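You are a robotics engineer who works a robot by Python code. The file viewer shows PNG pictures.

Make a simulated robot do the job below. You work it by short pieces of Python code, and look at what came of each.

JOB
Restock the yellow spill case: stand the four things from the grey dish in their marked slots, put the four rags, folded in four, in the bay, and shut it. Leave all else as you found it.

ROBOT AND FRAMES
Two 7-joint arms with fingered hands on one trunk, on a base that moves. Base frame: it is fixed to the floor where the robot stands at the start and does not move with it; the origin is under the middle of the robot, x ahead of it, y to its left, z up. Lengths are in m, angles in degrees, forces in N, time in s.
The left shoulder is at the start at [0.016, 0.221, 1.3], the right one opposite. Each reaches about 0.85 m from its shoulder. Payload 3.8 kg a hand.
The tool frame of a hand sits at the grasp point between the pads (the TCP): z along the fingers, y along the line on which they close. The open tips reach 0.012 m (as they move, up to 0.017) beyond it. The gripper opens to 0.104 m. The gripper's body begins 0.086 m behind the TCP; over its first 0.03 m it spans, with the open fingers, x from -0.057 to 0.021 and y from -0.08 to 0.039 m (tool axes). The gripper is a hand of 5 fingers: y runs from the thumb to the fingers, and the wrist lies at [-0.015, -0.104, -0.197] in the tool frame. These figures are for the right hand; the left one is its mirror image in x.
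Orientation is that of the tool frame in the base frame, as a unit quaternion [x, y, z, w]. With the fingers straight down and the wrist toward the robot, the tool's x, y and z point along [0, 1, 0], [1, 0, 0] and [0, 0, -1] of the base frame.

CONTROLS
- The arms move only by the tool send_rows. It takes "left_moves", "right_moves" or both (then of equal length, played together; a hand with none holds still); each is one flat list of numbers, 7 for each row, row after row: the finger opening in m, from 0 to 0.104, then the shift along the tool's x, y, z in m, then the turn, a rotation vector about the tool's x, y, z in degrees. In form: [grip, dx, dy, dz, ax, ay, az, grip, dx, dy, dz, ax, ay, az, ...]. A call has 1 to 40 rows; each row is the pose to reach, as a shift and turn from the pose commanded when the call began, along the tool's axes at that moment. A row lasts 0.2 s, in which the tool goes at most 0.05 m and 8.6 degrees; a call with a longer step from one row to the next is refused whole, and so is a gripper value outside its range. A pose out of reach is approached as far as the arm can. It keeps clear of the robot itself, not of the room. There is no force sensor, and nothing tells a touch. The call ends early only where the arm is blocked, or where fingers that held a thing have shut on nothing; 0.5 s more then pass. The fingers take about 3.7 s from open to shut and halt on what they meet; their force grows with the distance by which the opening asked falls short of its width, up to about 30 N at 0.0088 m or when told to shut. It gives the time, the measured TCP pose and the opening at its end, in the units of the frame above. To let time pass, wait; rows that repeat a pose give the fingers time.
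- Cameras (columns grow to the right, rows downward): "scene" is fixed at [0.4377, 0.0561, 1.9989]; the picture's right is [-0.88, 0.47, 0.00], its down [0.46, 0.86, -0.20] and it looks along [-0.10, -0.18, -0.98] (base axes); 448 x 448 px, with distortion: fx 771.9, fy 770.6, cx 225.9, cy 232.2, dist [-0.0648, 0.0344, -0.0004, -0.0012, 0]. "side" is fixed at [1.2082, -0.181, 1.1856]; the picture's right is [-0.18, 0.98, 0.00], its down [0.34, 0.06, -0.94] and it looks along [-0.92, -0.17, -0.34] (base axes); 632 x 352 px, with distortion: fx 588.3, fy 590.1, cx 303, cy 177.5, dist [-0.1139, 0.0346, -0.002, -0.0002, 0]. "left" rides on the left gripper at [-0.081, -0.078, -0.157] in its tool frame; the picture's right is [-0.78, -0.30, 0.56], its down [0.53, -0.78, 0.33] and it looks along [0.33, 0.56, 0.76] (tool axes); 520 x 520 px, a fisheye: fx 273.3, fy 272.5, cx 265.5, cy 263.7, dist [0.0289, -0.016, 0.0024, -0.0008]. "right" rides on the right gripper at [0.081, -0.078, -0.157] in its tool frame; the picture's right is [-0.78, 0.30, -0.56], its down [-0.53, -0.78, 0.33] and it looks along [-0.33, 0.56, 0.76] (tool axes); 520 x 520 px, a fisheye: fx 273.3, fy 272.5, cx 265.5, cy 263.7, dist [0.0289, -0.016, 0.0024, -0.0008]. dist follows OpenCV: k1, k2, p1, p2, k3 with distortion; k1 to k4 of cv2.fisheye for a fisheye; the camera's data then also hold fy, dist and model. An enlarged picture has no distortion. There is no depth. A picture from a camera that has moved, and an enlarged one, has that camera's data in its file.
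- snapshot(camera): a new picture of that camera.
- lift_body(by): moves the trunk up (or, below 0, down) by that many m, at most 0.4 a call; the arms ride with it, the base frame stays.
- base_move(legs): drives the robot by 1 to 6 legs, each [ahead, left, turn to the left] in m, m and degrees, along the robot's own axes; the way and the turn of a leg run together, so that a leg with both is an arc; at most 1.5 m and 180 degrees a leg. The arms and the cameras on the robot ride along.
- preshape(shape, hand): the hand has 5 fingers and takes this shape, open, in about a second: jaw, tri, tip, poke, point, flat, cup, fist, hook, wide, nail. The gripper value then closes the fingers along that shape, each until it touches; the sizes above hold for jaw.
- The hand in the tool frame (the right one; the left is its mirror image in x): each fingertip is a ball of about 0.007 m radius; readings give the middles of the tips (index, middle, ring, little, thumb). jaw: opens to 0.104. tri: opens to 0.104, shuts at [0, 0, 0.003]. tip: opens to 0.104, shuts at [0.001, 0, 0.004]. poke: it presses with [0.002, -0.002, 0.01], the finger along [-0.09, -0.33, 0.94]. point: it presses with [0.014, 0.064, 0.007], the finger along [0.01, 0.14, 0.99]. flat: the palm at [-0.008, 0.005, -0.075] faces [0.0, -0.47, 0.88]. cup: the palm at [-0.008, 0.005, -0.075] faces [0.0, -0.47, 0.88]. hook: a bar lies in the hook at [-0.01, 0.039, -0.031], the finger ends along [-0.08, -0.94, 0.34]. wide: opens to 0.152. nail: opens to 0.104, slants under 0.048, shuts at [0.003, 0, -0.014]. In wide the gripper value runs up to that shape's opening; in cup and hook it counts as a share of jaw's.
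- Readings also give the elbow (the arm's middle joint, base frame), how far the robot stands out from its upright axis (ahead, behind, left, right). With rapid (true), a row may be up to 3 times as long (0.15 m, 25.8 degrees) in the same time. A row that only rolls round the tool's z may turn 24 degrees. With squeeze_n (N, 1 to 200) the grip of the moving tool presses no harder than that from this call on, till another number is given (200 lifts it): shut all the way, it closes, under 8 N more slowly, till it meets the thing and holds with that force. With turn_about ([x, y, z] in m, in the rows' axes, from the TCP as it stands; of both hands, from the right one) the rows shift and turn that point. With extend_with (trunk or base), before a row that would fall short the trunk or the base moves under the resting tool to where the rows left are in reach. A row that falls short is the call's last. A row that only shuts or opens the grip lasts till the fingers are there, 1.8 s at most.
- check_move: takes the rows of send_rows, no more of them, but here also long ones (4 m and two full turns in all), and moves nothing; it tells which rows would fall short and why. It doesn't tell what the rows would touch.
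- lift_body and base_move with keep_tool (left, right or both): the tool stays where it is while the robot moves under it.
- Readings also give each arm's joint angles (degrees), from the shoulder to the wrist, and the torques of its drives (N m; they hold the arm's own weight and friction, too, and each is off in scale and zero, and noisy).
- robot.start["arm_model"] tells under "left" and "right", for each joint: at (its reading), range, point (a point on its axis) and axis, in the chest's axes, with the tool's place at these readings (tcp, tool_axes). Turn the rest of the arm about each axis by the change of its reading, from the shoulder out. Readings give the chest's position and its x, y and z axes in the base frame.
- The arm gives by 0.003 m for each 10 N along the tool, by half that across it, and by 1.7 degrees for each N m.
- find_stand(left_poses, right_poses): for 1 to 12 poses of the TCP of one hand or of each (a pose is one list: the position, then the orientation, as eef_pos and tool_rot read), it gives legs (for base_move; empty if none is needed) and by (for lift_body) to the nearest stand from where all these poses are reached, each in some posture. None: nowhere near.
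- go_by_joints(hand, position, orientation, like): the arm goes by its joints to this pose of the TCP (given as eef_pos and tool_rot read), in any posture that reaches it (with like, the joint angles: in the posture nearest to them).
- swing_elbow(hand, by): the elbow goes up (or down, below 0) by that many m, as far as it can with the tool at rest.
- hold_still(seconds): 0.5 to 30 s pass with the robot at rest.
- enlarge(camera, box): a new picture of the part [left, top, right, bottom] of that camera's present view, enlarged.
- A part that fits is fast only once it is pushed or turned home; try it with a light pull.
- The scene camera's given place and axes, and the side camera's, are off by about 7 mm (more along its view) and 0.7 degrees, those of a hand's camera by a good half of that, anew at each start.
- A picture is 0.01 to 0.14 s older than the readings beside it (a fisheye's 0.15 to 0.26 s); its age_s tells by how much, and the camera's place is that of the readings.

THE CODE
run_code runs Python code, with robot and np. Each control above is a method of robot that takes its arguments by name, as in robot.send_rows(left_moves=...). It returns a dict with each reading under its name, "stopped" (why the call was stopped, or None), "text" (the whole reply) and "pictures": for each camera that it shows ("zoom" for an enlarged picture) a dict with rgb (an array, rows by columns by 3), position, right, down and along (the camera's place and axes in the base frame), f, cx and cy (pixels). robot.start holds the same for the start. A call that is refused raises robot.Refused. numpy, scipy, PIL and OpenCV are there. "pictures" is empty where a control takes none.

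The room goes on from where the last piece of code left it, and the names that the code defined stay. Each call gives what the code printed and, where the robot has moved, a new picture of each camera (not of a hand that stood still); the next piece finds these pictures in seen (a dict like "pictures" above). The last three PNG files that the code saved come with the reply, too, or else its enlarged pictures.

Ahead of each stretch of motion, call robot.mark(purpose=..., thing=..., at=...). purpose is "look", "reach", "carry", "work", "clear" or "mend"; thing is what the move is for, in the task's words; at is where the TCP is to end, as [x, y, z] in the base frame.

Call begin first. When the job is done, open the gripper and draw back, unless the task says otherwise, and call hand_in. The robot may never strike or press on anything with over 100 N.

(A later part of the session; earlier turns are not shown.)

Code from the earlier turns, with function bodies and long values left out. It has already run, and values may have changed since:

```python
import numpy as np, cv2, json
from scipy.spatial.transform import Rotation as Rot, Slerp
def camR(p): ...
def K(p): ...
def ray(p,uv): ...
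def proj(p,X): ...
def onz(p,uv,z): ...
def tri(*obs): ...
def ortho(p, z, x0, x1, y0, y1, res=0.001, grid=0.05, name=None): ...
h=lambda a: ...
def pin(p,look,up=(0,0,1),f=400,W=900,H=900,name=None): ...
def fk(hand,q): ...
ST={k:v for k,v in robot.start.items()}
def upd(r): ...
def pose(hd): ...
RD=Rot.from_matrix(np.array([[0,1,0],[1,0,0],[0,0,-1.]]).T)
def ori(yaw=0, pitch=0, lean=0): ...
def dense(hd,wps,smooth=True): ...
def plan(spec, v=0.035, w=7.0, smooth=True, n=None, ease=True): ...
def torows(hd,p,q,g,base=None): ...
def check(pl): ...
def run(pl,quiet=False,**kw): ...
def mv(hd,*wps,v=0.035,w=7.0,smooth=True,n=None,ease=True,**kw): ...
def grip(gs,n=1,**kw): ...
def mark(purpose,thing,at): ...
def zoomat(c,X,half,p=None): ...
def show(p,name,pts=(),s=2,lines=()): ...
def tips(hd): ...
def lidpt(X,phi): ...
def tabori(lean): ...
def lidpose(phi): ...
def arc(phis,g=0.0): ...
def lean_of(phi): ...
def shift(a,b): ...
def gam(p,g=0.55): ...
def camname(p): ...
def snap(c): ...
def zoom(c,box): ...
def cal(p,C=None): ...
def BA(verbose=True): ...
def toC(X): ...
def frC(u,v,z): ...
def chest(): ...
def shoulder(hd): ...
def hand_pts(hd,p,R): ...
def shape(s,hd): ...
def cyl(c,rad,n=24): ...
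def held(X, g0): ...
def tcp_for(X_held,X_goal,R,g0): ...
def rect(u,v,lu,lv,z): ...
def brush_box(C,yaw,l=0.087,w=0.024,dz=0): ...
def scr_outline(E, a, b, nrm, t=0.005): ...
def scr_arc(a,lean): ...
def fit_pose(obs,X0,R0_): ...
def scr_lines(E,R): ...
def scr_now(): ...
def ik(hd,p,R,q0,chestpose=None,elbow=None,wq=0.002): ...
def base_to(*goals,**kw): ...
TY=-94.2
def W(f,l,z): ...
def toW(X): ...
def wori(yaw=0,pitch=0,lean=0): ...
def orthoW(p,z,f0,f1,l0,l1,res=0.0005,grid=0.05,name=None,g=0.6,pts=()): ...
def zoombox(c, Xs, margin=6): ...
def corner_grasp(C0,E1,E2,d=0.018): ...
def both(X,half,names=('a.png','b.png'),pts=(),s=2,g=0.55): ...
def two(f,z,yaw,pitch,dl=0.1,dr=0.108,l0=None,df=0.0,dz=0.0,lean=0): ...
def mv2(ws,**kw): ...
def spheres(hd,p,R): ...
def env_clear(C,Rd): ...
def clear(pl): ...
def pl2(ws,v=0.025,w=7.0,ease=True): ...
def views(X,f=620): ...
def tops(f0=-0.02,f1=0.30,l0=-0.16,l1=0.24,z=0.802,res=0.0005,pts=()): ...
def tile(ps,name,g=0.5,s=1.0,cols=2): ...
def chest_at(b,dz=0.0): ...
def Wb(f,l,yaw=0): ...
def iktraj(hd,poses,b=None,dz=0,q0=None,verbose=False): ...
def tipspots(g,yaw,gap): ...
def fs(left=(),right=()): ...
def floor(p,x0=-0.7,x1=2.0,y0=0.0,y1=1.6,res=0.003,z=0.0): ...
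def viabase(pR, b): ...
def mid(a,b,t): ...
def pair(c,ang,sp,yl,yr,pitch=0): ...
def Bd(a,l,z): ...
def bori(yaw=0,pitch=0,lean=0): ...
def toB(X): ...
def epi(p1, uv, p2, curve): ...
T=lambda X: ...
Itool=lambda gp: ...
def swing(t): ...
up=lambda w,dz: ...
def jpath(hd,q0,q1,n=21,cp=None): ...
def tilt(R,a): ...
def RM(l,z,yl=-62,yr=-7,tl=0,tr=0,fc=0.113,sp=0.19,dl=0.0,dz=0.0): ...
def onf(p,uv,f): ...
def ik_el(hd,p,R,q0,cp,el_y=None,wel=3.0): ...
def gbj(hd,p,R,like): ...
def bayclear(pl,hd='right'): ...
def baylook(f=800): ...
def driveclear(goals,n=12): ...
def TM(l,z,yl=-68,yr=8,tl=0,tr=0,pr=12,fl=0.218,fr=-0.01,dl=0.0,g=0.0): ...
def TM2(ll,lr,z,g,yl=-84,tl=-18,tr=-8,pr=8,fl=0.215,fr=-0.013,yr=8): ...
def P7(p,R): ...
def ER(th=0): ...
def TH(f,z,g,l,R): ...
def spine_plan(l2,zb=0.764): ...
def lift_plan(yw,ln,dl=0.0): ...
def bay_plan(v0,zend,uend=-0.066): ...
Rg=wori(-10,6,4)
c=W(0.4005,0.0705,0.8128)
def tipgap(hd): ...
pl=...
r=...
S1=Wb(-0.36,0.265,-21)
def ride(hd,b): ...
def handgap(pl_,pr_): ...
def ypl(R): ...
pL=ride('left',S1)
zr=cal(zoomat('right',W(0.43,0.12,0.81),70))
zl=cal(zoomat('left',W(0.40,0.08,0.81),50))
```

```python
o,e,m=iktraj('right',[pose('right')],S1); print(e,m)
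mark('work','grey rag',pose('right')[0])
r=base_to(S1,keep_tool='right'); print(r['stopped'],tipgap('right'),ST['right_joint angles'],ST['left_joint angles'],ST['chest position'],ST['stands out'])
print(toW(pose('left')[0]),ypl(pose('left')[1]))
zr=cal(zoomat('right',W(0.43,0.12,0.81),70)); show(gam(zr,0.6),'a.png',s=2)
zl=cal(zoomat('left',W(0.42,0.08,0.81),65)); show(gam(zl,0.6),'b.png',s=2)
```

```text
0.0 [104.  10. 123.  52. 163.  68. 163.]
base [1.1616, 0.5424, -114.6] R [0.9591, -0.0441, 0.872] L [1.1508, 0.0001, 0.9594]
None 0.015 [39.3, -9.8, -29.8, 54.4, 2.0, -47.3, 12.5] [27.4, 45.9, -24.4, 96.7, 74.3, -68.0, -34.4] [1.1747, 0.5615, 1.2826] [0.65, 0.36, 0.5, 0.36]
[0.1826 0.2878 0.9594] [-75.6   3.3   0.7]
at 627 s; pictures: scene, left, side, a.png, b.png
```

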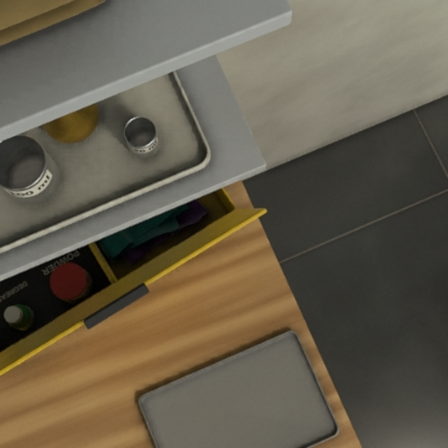

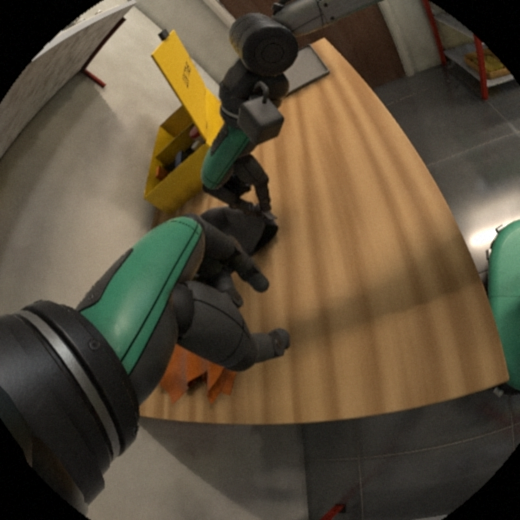

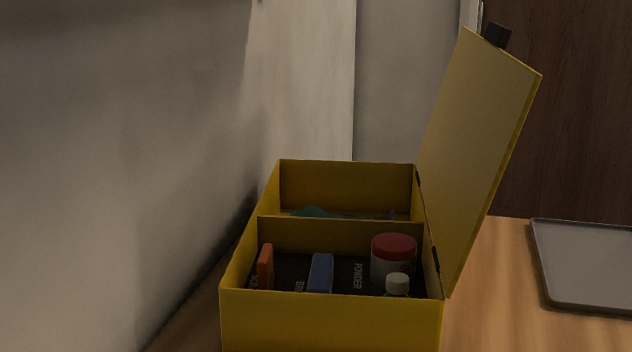

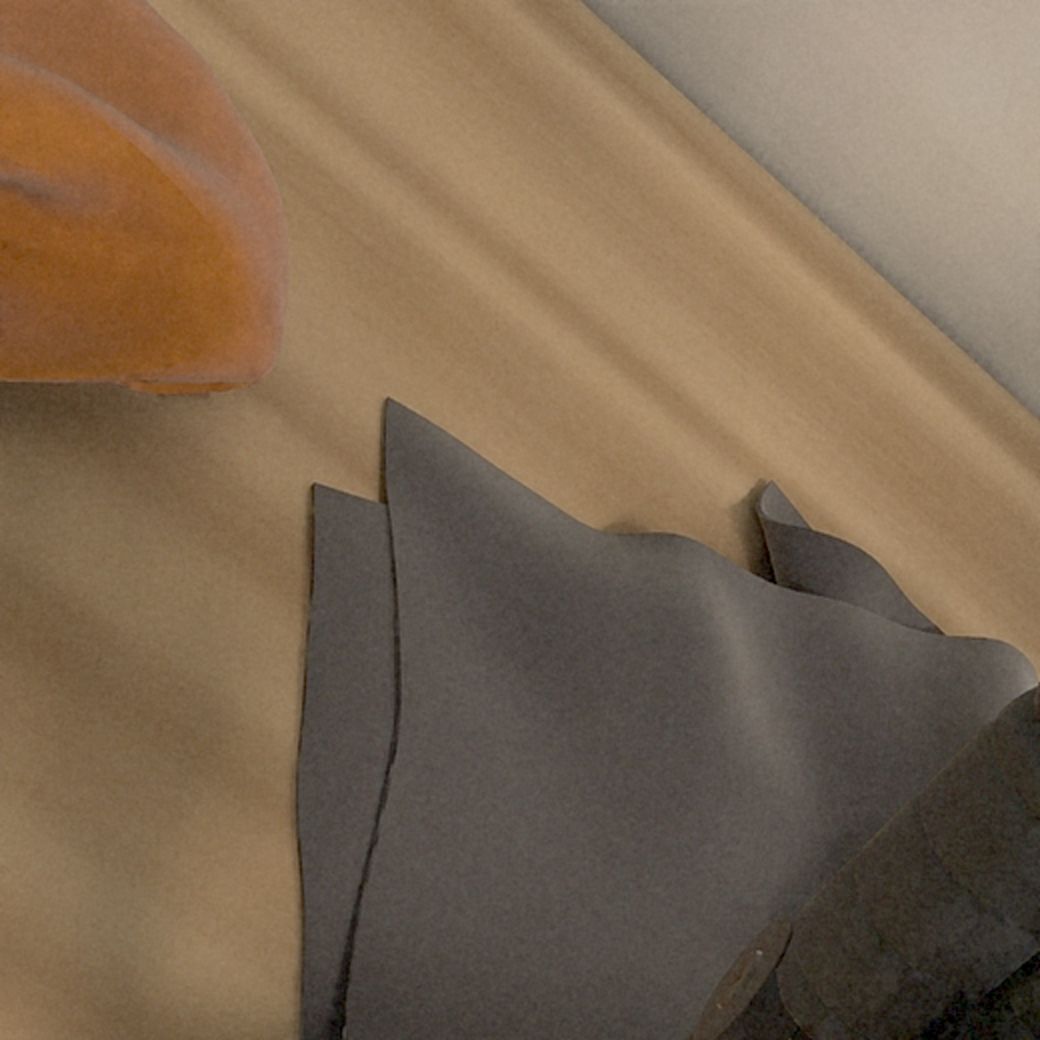

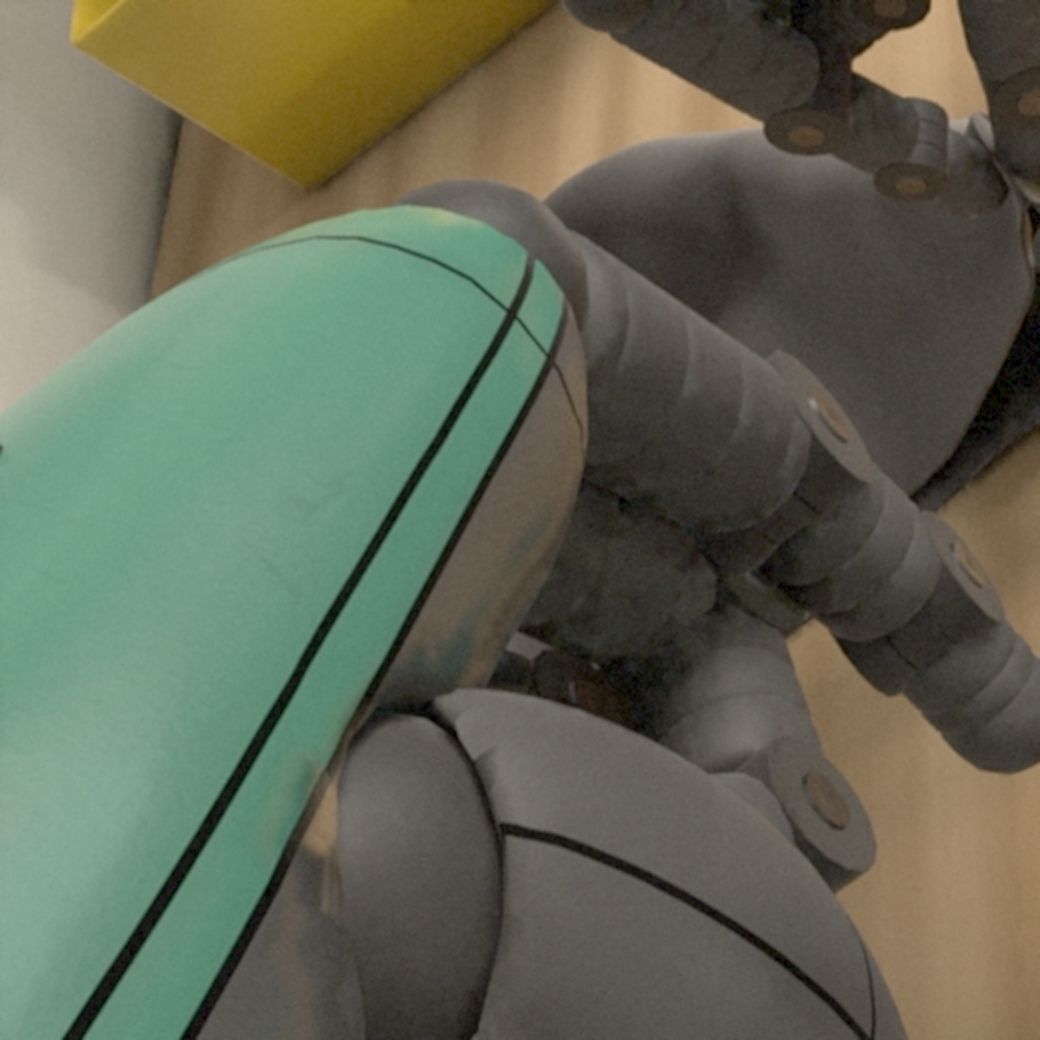

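```python
pl=plan({'right':[(W(0.135,0.135,0.874),wori(4,10),0.0),(W(0.03,0.18,0.872),wori(8,12),0.0)],
         'left':[(W(0.22,0.275,0.94),wori(-78,2,0),0.031),(W(0.245,0.205,0.885),wori(-80,0,0),0.028)]},v=0.028)
clear(pl); r=check(pl)
if 'every row' in r['text']:
    mark('reach','grey rag',W(0.245,0.205,0.885))
    r=run(pl); print(tipgap('right'))
    zl=cal(zoomat('left',W(0.24,0.16,0.803),75)); show(gam(zl,0.6),'a.png',s=2)
    zr=cal(zoomat('right',W(0.24,0.16,0.803),55)); show(gam(zr,0.6),'b.png',s=2)
```

```text
clear {'lid': 0.184, 'shelf': 0.125, 'wall': 0.344, 'case': 0.201, 'hands': 0.048}
every row is in reach
left fingertips at the last pose, as now bent (base frame): [[1.039, -0.058, 0.881], [1.068, -0.065, 0.932], [1.073, -0.08, 0.941], [1.075, -0.091, 0.947], [1.087, -0.054, 0.882]]
right fingertips at the last pose, as now bent (base frame): [[1.056, 0.155, 0.869], [1.044, 0.174, 0.929], [1.028, 0.176, 0.936], [1.016, 0.178, 0.939], [1.051, 0.168, 0.867]]
right rows 10 at [1.0539 0.1602 0.8718] err mm [-0.6  0.  -0.2] deg 0.2 grip 0.0 elbow [0.8679, 0.586, 1.0039] q [11.9, 17.8, -52.5, 110.4, -4.5, -58.6, 31.7]
left rows 10 at [ 1.0638 -0.056   0.8849] err mm [ 0.1  0.1 -0.1] deg 0.3 grip 0.0262 elbow [1.3681, 0.2019, 1.0998] q [44.9, 24.7, -35.6, 61.5, 67.4, -65.2, -49.4]
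0.015
at 629 s; pictures: scene, right, left, side, a.png, b.png
```

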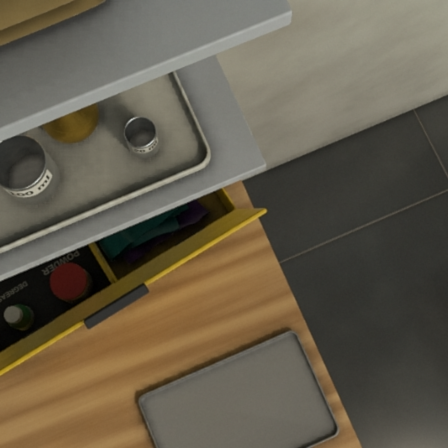

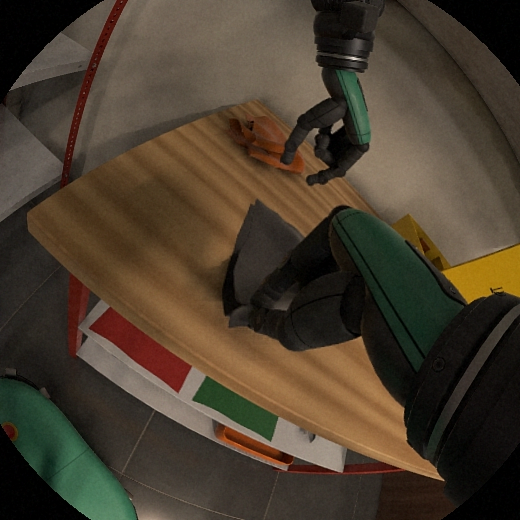

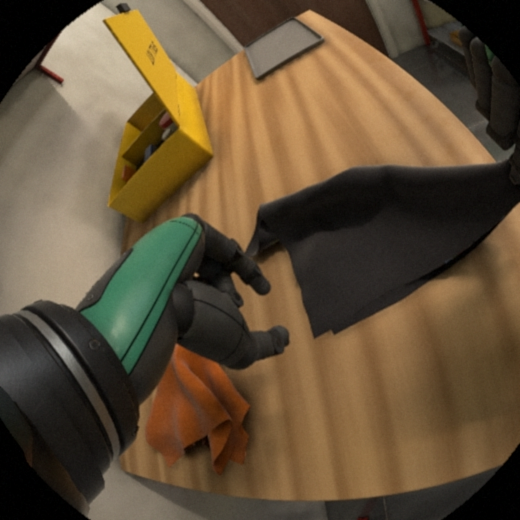

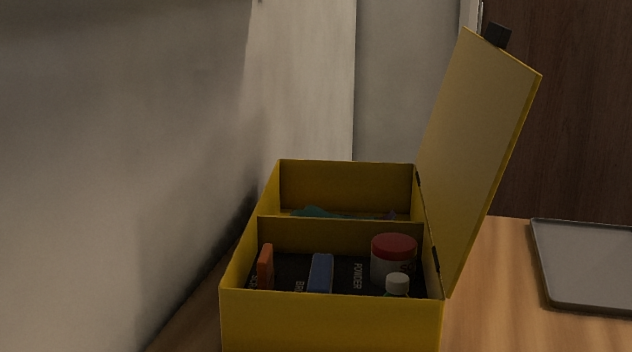

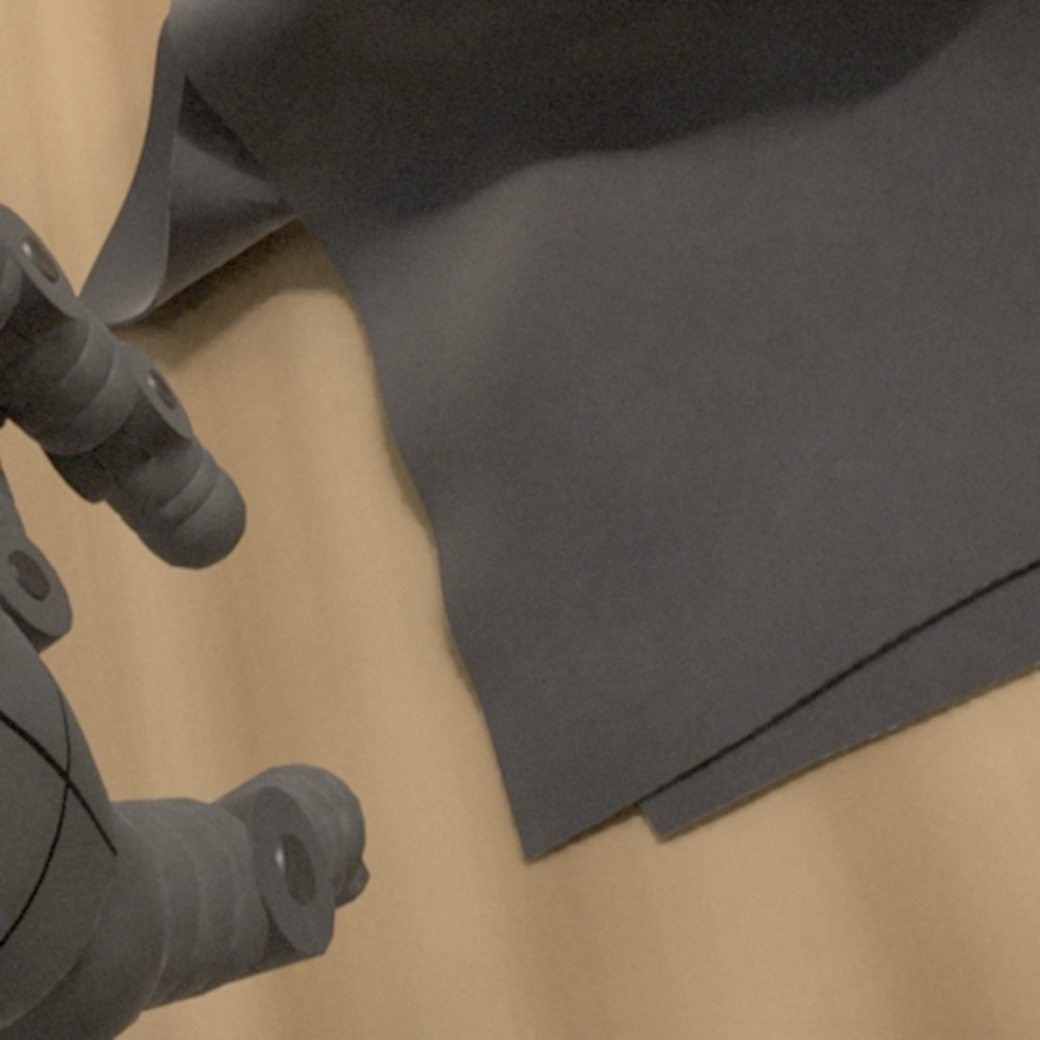

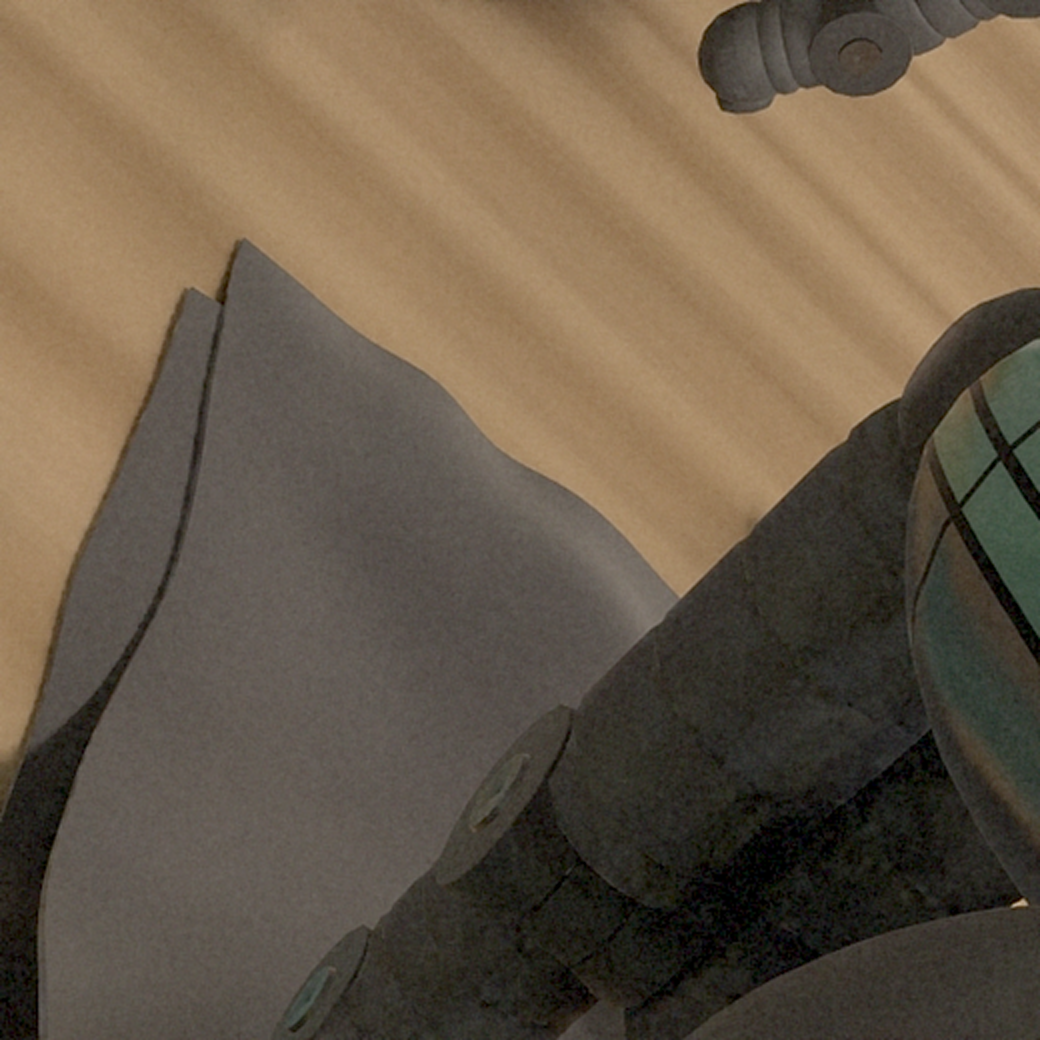

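```python
for a,b in [((527,857),(245,240)),((662,838),(191,288))]:
    X,res=tri((zl,h(a)),(zr,h(b))); print(toW(X),res,toW(onz(zl,h(a),0.803)))
AD=[(245,240),(300,283),(360,335),(430,375),(500,450),(570,490),(620,535),(678,597)]
for a in [(505,780),(480,705),(450,630),(437,550),(410,475),(385,410),(355,305),(320,245)]:
    X,res=epi(zl,a,zr,AD); print('AD',a,toW(X),res,toW(onz(zl,h(a),0.803))[:2])
for a in [(580,830),(638,803),(750,740),(850,665),(1030,565)]: print('AB',toW(onz(zl,h(a),0.805))[:2])
print('CD dir',toW(onz(zl,h((640,805)),0.803)))
print(toW(tips('left'))[[0,4]])
```

```text
[0.249  0.2187 0.8028] [0.0003 0.0003] [0.249  0.2184 0.803 ]
[0.2286 0.2213 0.8025] [0.0001 0.0001] [0.2284 0.2212 0.803 ]
AD (505, 780) [0.2493 0.2069 0.8036] [0.0001 0.0001] [0.2495 0.2066]
AD (480, 705) [0.2505 0.1946 0.8033] [0. 0.] [0.2505 0.1945]
AD (450, 630) [0.2514 0.1823 0.8058] [0.0001 0.0001] [0.2525 0.1814]
AD (437, 550) [0.2506 0.1689 0.8052] [0.0001 0.0001] [0.2514 0.1679]
AD (410, 475) [0.2514 0.1555 0.8068] [0.0001 0.0001] [0.253  0.1536]
AD (385, 410) [0.2531 0.1424 0.8067] [0. 0.] [0.2547 0.1404]
AD (355, 305) [0.2536 0.1235 0.8064] [0.0023 0.0023] [0.2557 0.1187]
AD (320, 245) [0.2535 0.119  0.8104] [0.0083 0.0083] [0.2597 0.1038]
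AB [0.2392 0.2173]
AB [0.2297 0.2161]
AB [0.2117 0.2123]
AB [0.1955 0.2067]
AB [0.1694 0.2014]
CD dir [0.2302 0.216  0.803 ]
[[0.2491 0.1839 0.8803]
 [0.2406 0.2272 0.8818]]
at 629 s; pictures: none, as the robot has not moved
```

```python
RA=wori(-87,3.5,0); cA=W(0.2385,0.1885,0.8128)
pl=plan({'left':[(W(0.2395,0.190,0.84),RA,0.035),(cA,RA,0.035)]},v=[0.02,0.009])
clear(pl); r=check(pl)
if 'every row' in r['text']:
    mark('reach','grey rag',cA)
    r=run(pl); print(toW(tips('left'))[[0,4]],ST['left_joint torques'])
    zl=cal(zoomat('left',cA,65)); show(gam(zl,0.6),'a.png',s=2)
    zr=cal(zoomat('right',cA,30)); show(gam(zr,0.6),'b.png',s=2)
```

```text
clear {'lid': 0.278, 'shelf': 0.152, 'wall': 0.345, 'case': 0.283, 'hands': 0.09}
every row is in reach
left fingertips at the last pose, as now bent (base frame): [[1.026, -0.048, 0.81], [1.054, -0.058, 0.86], [1.057, -0.074, 0.867], [1.058, -0.085, 0.874], [1.069, -0.049, 0.809]]
left rows 7 at [ 1.0473 -0.0493  0.8158] err mm [-0.4 -0.9  3. ] deg 0.3 grip 0.0323 elbow [1.3241, 0.2069, 1.0969] q [46.4, 16.1, -33.9, 41.0, 73.7, -60.1, -72.2]
[[0.2403 0.1642 0.8128]
 [0.2378 0.2128 0.8107]] [14.45, 1.87, 2.36, 4.06, 0.1, 0.25, 0.09]
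at 631 s; pictures: scene, left, side, a.png, b.png
```

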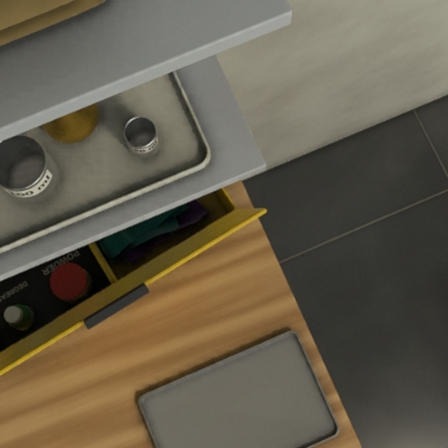

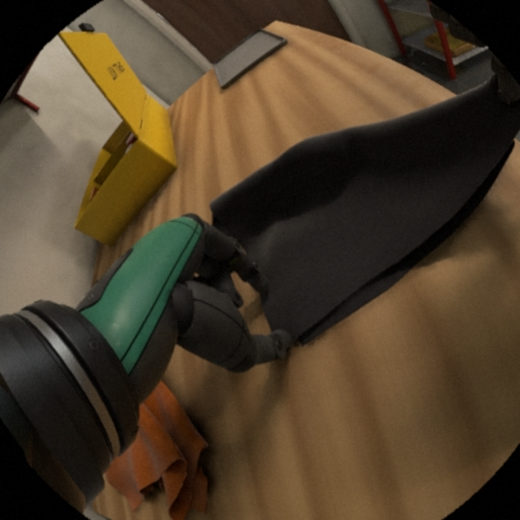

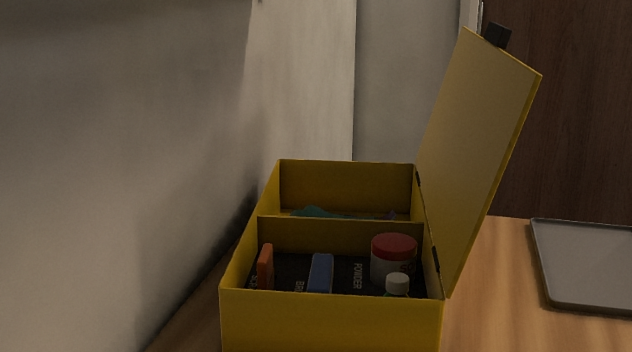

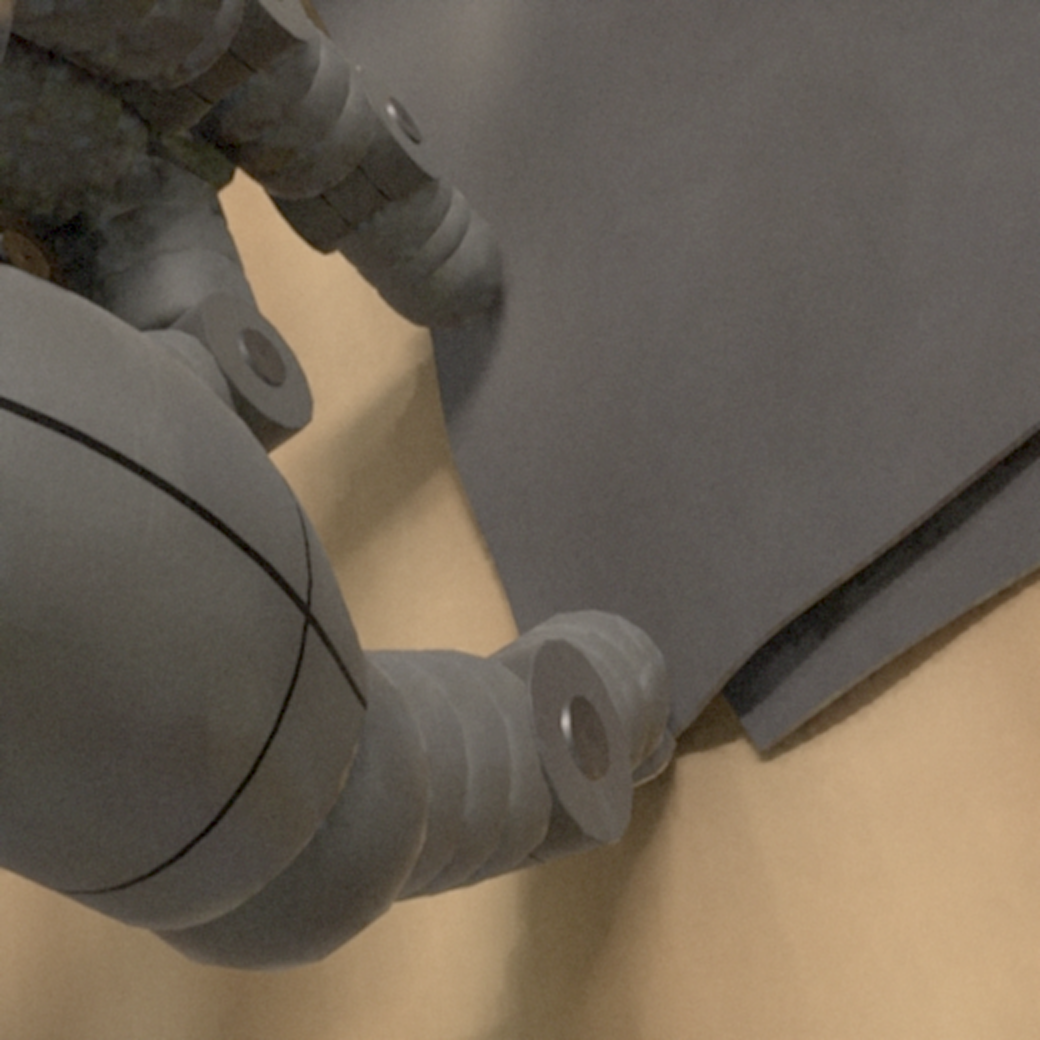

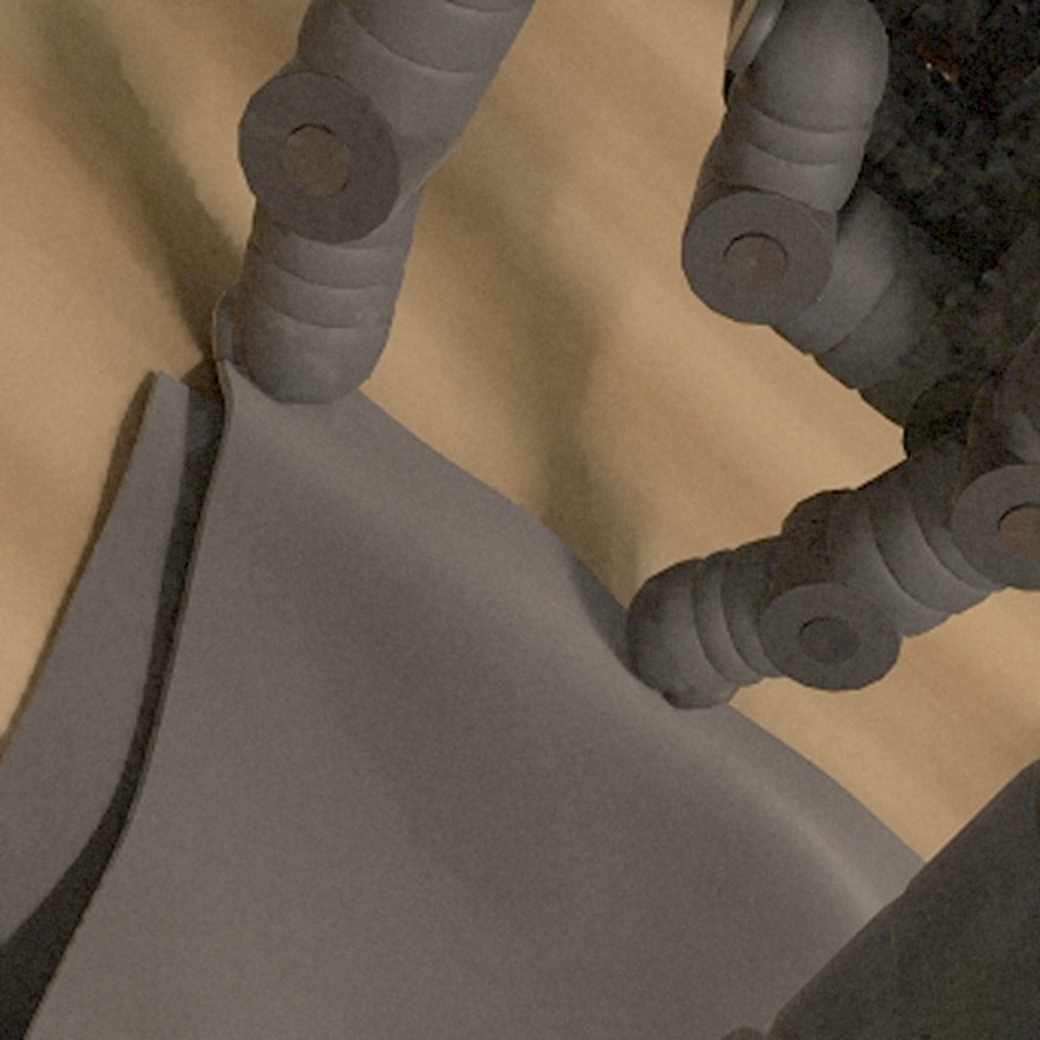

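```python
RA=wori(-87,0.3,0); cA=W(0.2385,0.1885,0.8118)
r=run(plan({'left':[(cA,RA,0.035)]},v=0.009),quiet=True); print(toW(tips('left'))[[0,4]])
r=grip({'left':0.0},squeeze_n=6); print(toW(tips('left'))[[0,4]],tipgap('left'))
zl=cal(zoomat('left',cA,65)); show(gam(zl,0.6),'a.png',s=2)
zr=cal(zoomat('right',cA,30)); show(gam(zr,0.6),'b.png',s=2)
```

```text
[[0.24   0.1625 0.8103]
 [0.2374 0.2121 0.8106]]
{'left': 0.0}
[[0.237  0.1803 0.81  ]
 [0.2394 0.1897 0.8105]] 0.0098
at 634 s; pictures: scene, left, side, a.png, b.png
```

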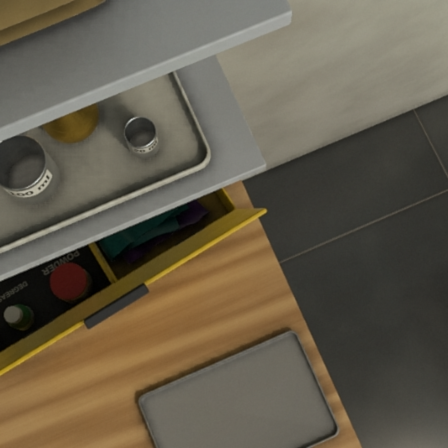

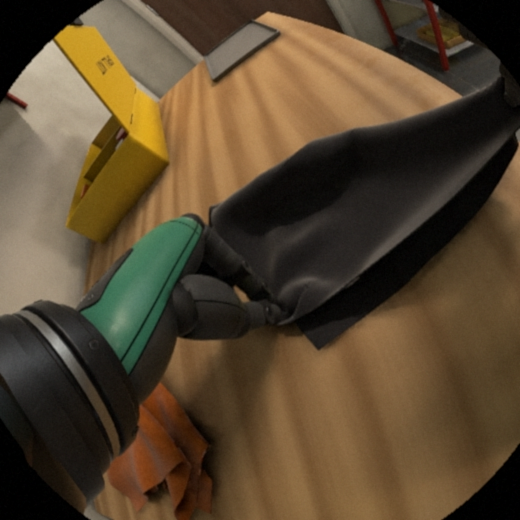

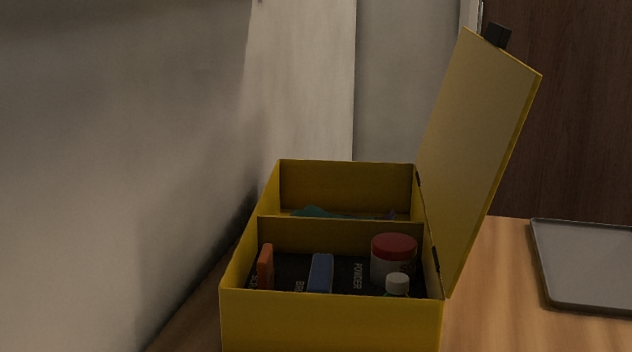

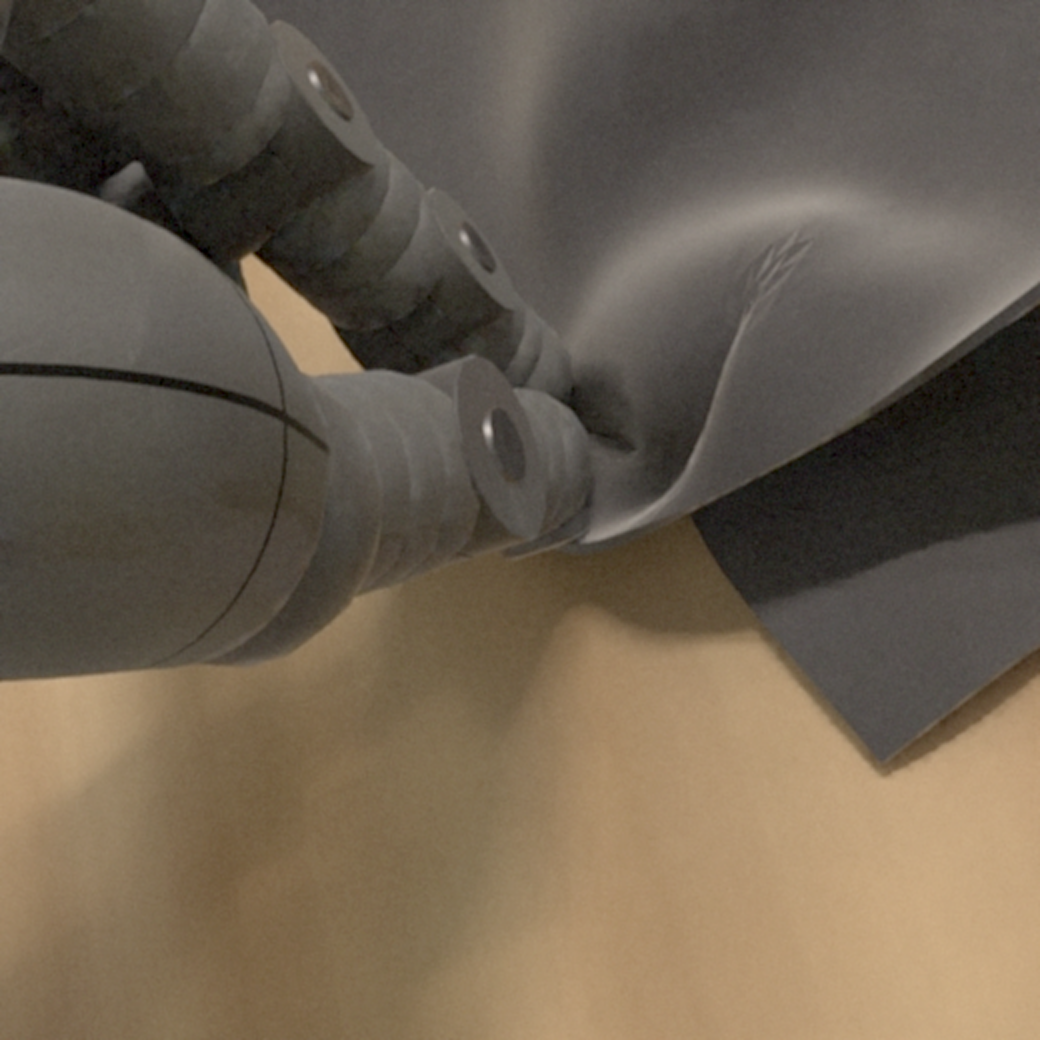

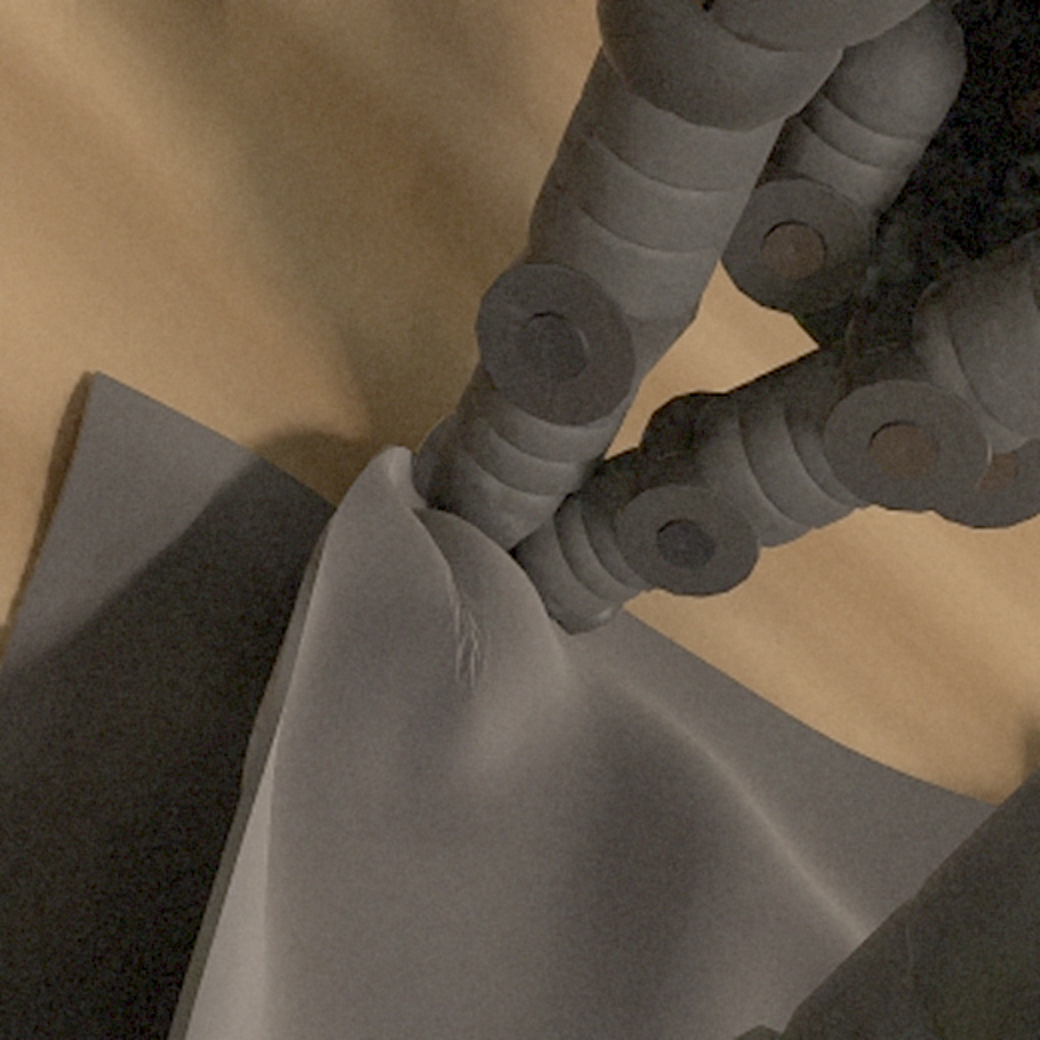

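```python
mark('mend','grey rag',W(0.234,0.188,0.845))
r=run(plan({'left':[(W(0.2385,0.1885,0.828),RA,0.0),(W(0.236,0.189,0.848),wori(-82,0,0),0.028)]},v=0.015))
zl=cal(zoomat('left',W(0.225,0.185,0.81),65)); show(gam(zl,0.6),'a.png',s=2)
zr=cal(zoomat('right',W(0.225,0.185,0.81),32)); show(gam(zr,0.6),'b.png',s=2)
```

```text
left rows 6 at [ 1.0511 -0.0451  0.8416] err mm [ 2.7  0.9 -6.4] deg 0.5 grip 0.0248 elbow [1.347, 0.208, 1.0919] q [44.2, 20.3, -36.2, 54.0, 67.2, -61.8, -55.7]
at 636 s; pictures: scene, left, side, a.png, b.png
```

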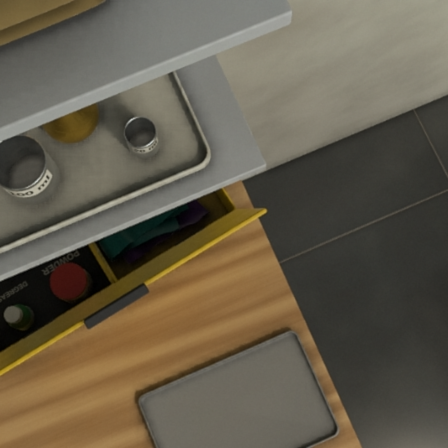

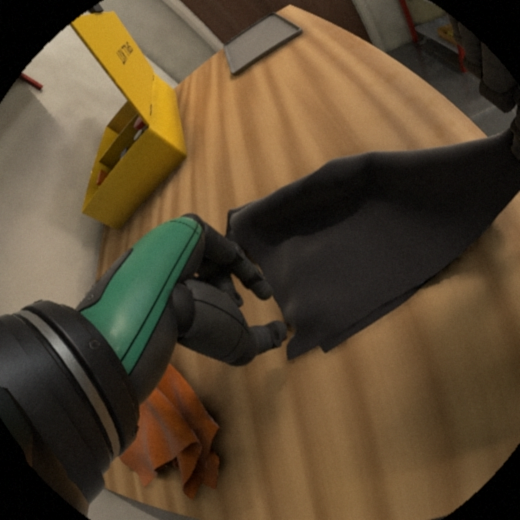

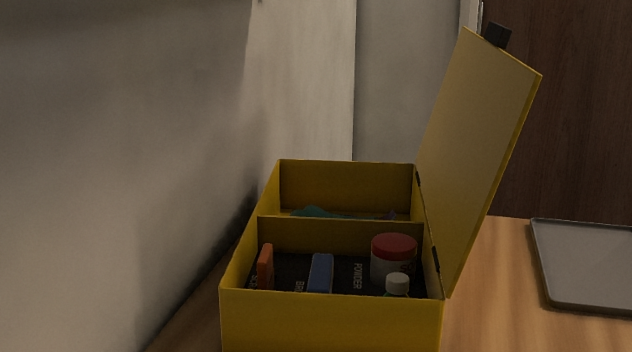

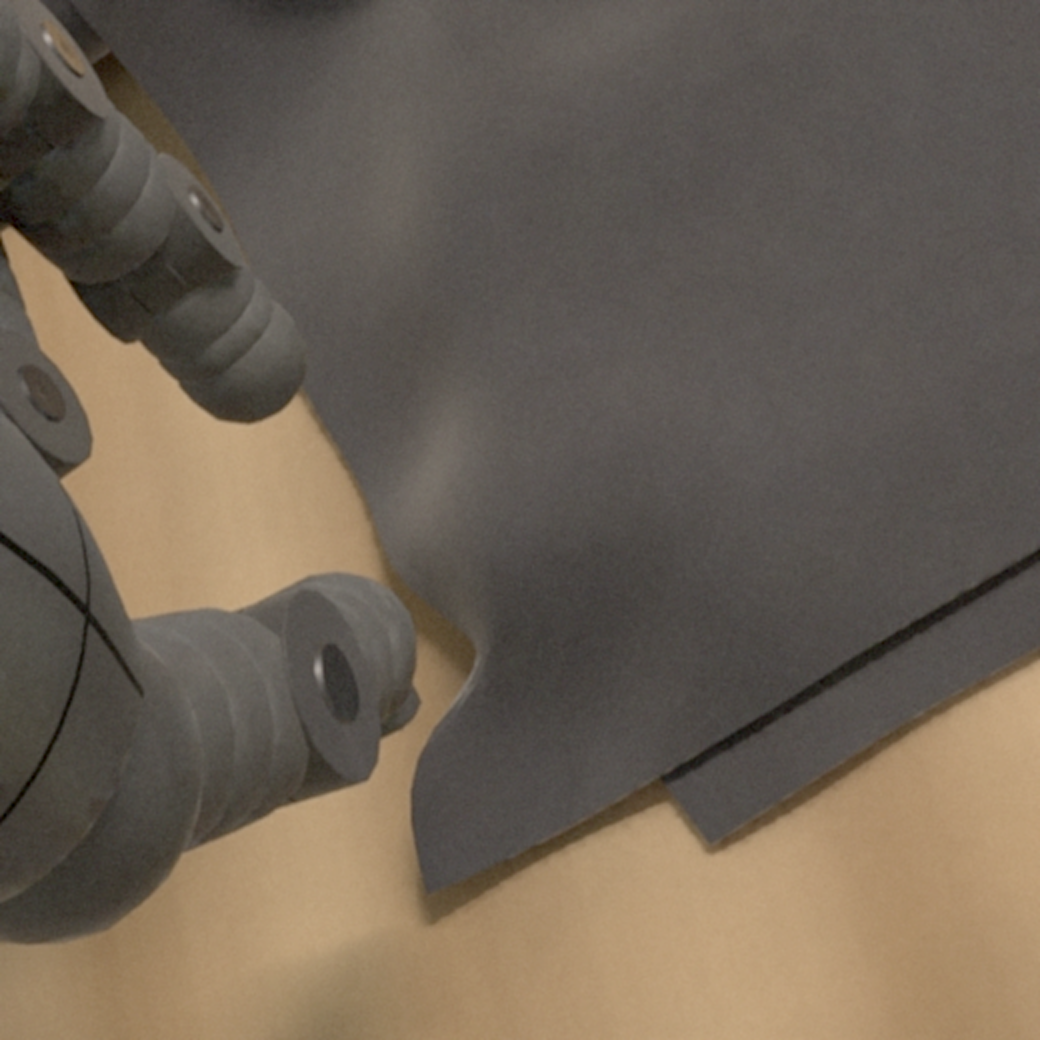

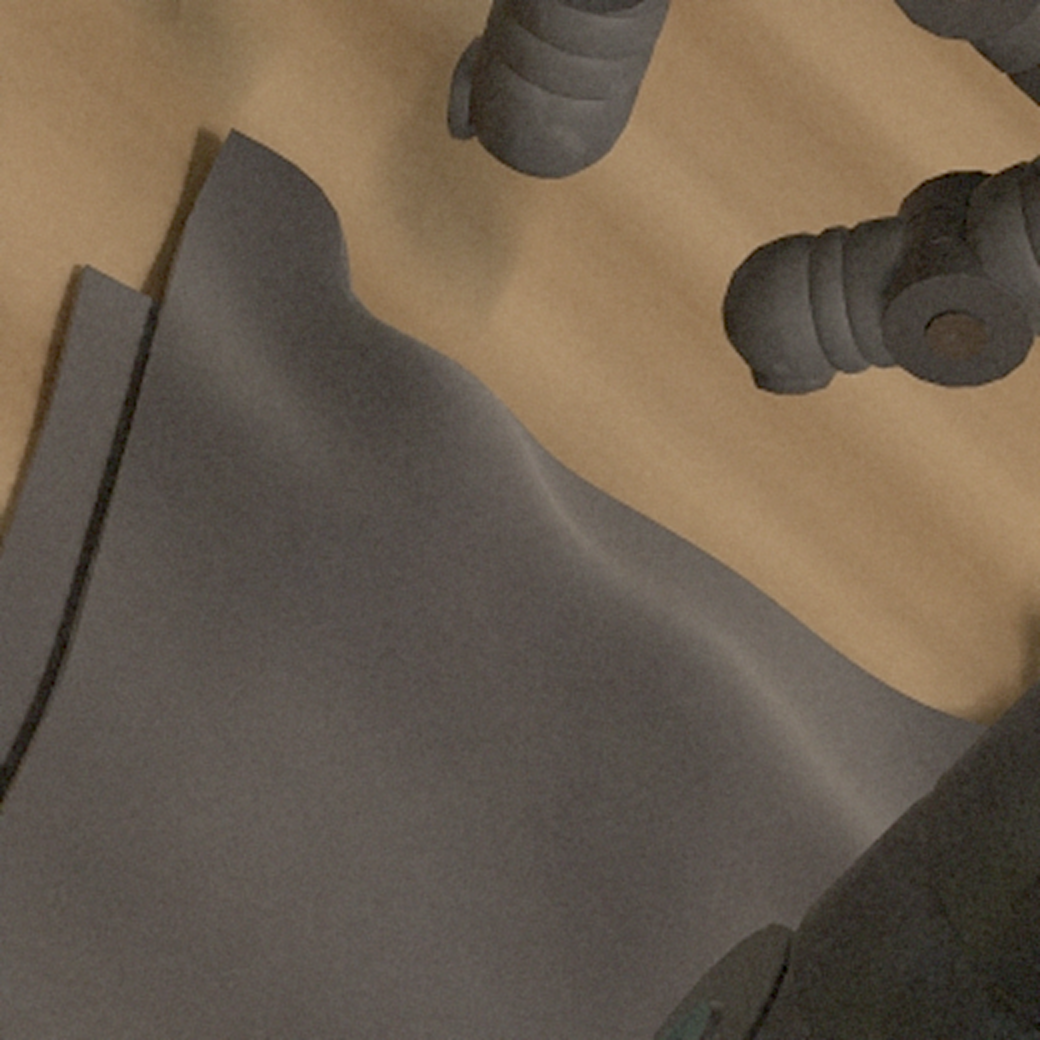

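```python
for a,b in [((428,892),(234,130)),((712,846),(84,265))]:
    X,res=tri((zl,h(a)),(zr,h(b))); print(toW(X),res,toW(onz(zl,h(a),0.803)))
AD=[(234,130),(280,155),(320,185),(342,230),(353,292),(385,322),(440,353),(490,390),(530,435),(570,472),(680,535),(770,597)]
for a in [(418,840),(412,790),(422,750),(450,710),(477,660),(460,630),(420,598),(388,562),(365,500),(340,455),(305,395)]:
    X,res=epi(zl,a,zr,AD); print('AD',a,toW(X),res,toW(onz(zl,h(a),0.803))[:2])
AB=[(234,130),(190,220),(160,305),(135,400),(100,520),(55,680),(10,775)]
for a in [(500,858),(580,818),(663,778),(760,718),(900,632)]:
    X,res=epi(zl,a,zr,AB); print('AB',a,toW(X),res)
print(toW(onz(zl,h((663,778)),0.803)),toW(tips('left'))[[0,4]],toW(pose('left')[0]))
```

```text
[0.2474 0.2255 0.806 ] [0.0002 0.0002] [0.249  0.2251 0.803 ]
[0.2166 0.229  0.8029] [0.0002 0.0002] [0.2166 0.2291 0.803 ]
AD (418, 840) [0.246  0.2207 0.8082] [0.     0.0001] [0.2488 0.2197]
AD (412, 790) [0.2446 0.2161 0.8097] [0.0001 0.0001] [0.2482 0.2144]
AD (422, 750) [0.2427 0.2123 0.8092] [0. 0.] [0.2458 0.2107]
AD (450, 710) [0.2384 0.2093 0.8091] [0. 0.] [0.2413 0.2076]
AD (477, 660) [0.2334 0.2055 0.81  ] [0. 0.] [0.2367 0.2035]
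AD (460, 630) [0.2347 0.2017 0.8095] [0.0001 0.0001] [0.2378 0.1997]
AD (420, 598) [0.2392 0.1962 0.808 ] [0. 0.] [0.2417 0.1946]
AD (388, 562) [0.2429 0.1904 0.8064] [0.     0.0001] [0.2446 0.1892]
AD (365, 500) [0.2448 0.1818 0.8045] [0.0001 0.0001] [0.2457 0.1812]
AD (340, 455) [0.2472 0.175  0.8036] [0.0001 0.0001] [0.2476 0.1747]
AD (305, 395) [0.2497 0.1663 0.8042] [0.0001 0.0001] [0.2504 0.1656]
AB (500, 858) [0.2345 0.226  0.8138] [0.     0.0001]
AB (580, 818) [0.2285 0.2233 0.8056] [0. 0.]
AB (663, 778) [0.2167 0.223  0.8106] [0.     0.0001]
AB (760, 718) [0.2063 0.2198 0.8074] [0. 0.]
AB (900, 632) [0.1906 0.2162 0.8066] [0. 0.]
[0.2196 0.2215 0.803 ] [[0.2371 0.1706 0.8373]
 [0.2313 0.2129 0.8385]] [0.2349 0.1917 0.8416]
at 636 s; pictures: none, as the robot has not moved
```

```python
RA=wori(-86,2.6,0); cA=W(0.2268,0.1995,0.8125)
pl=plan({'left':[(W(0.228,0.199,0.830),RA,0.028),(cA,RA,0.028)]},v=[0.012,0.008])
r=run(pl); print(toW(tips('left'))[[0,4]],ST['left_joint torques'])
zl=cal(zoomat('left',cA,65)); show(gam(zl,0.6),'a.png',s=2)
zr=cal(zoomat('right',cA,30)); show(gam(zr,0.6),'b.png',s=2)
```

```text
left rows 5 at [ 1.0592 -0.0377  0.8156] err mm [-0.3 -0.2  3.1] deg 0.5 grip 0.0274 elbow [1.348, 0.2149, 1.0839] q [42.0, 19.7, -34.3, 50.4, 71.7, -60.3, -66.5]
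[[0.2276 0.1778 0.8123]
 [0.2255 0.2207 0.8114]] [14.24, 1.65, 3.02, 4.28, 0.24, 0.31, 0.18]
at 637 s; pictures: scene, left, side, a.png, b.png
```

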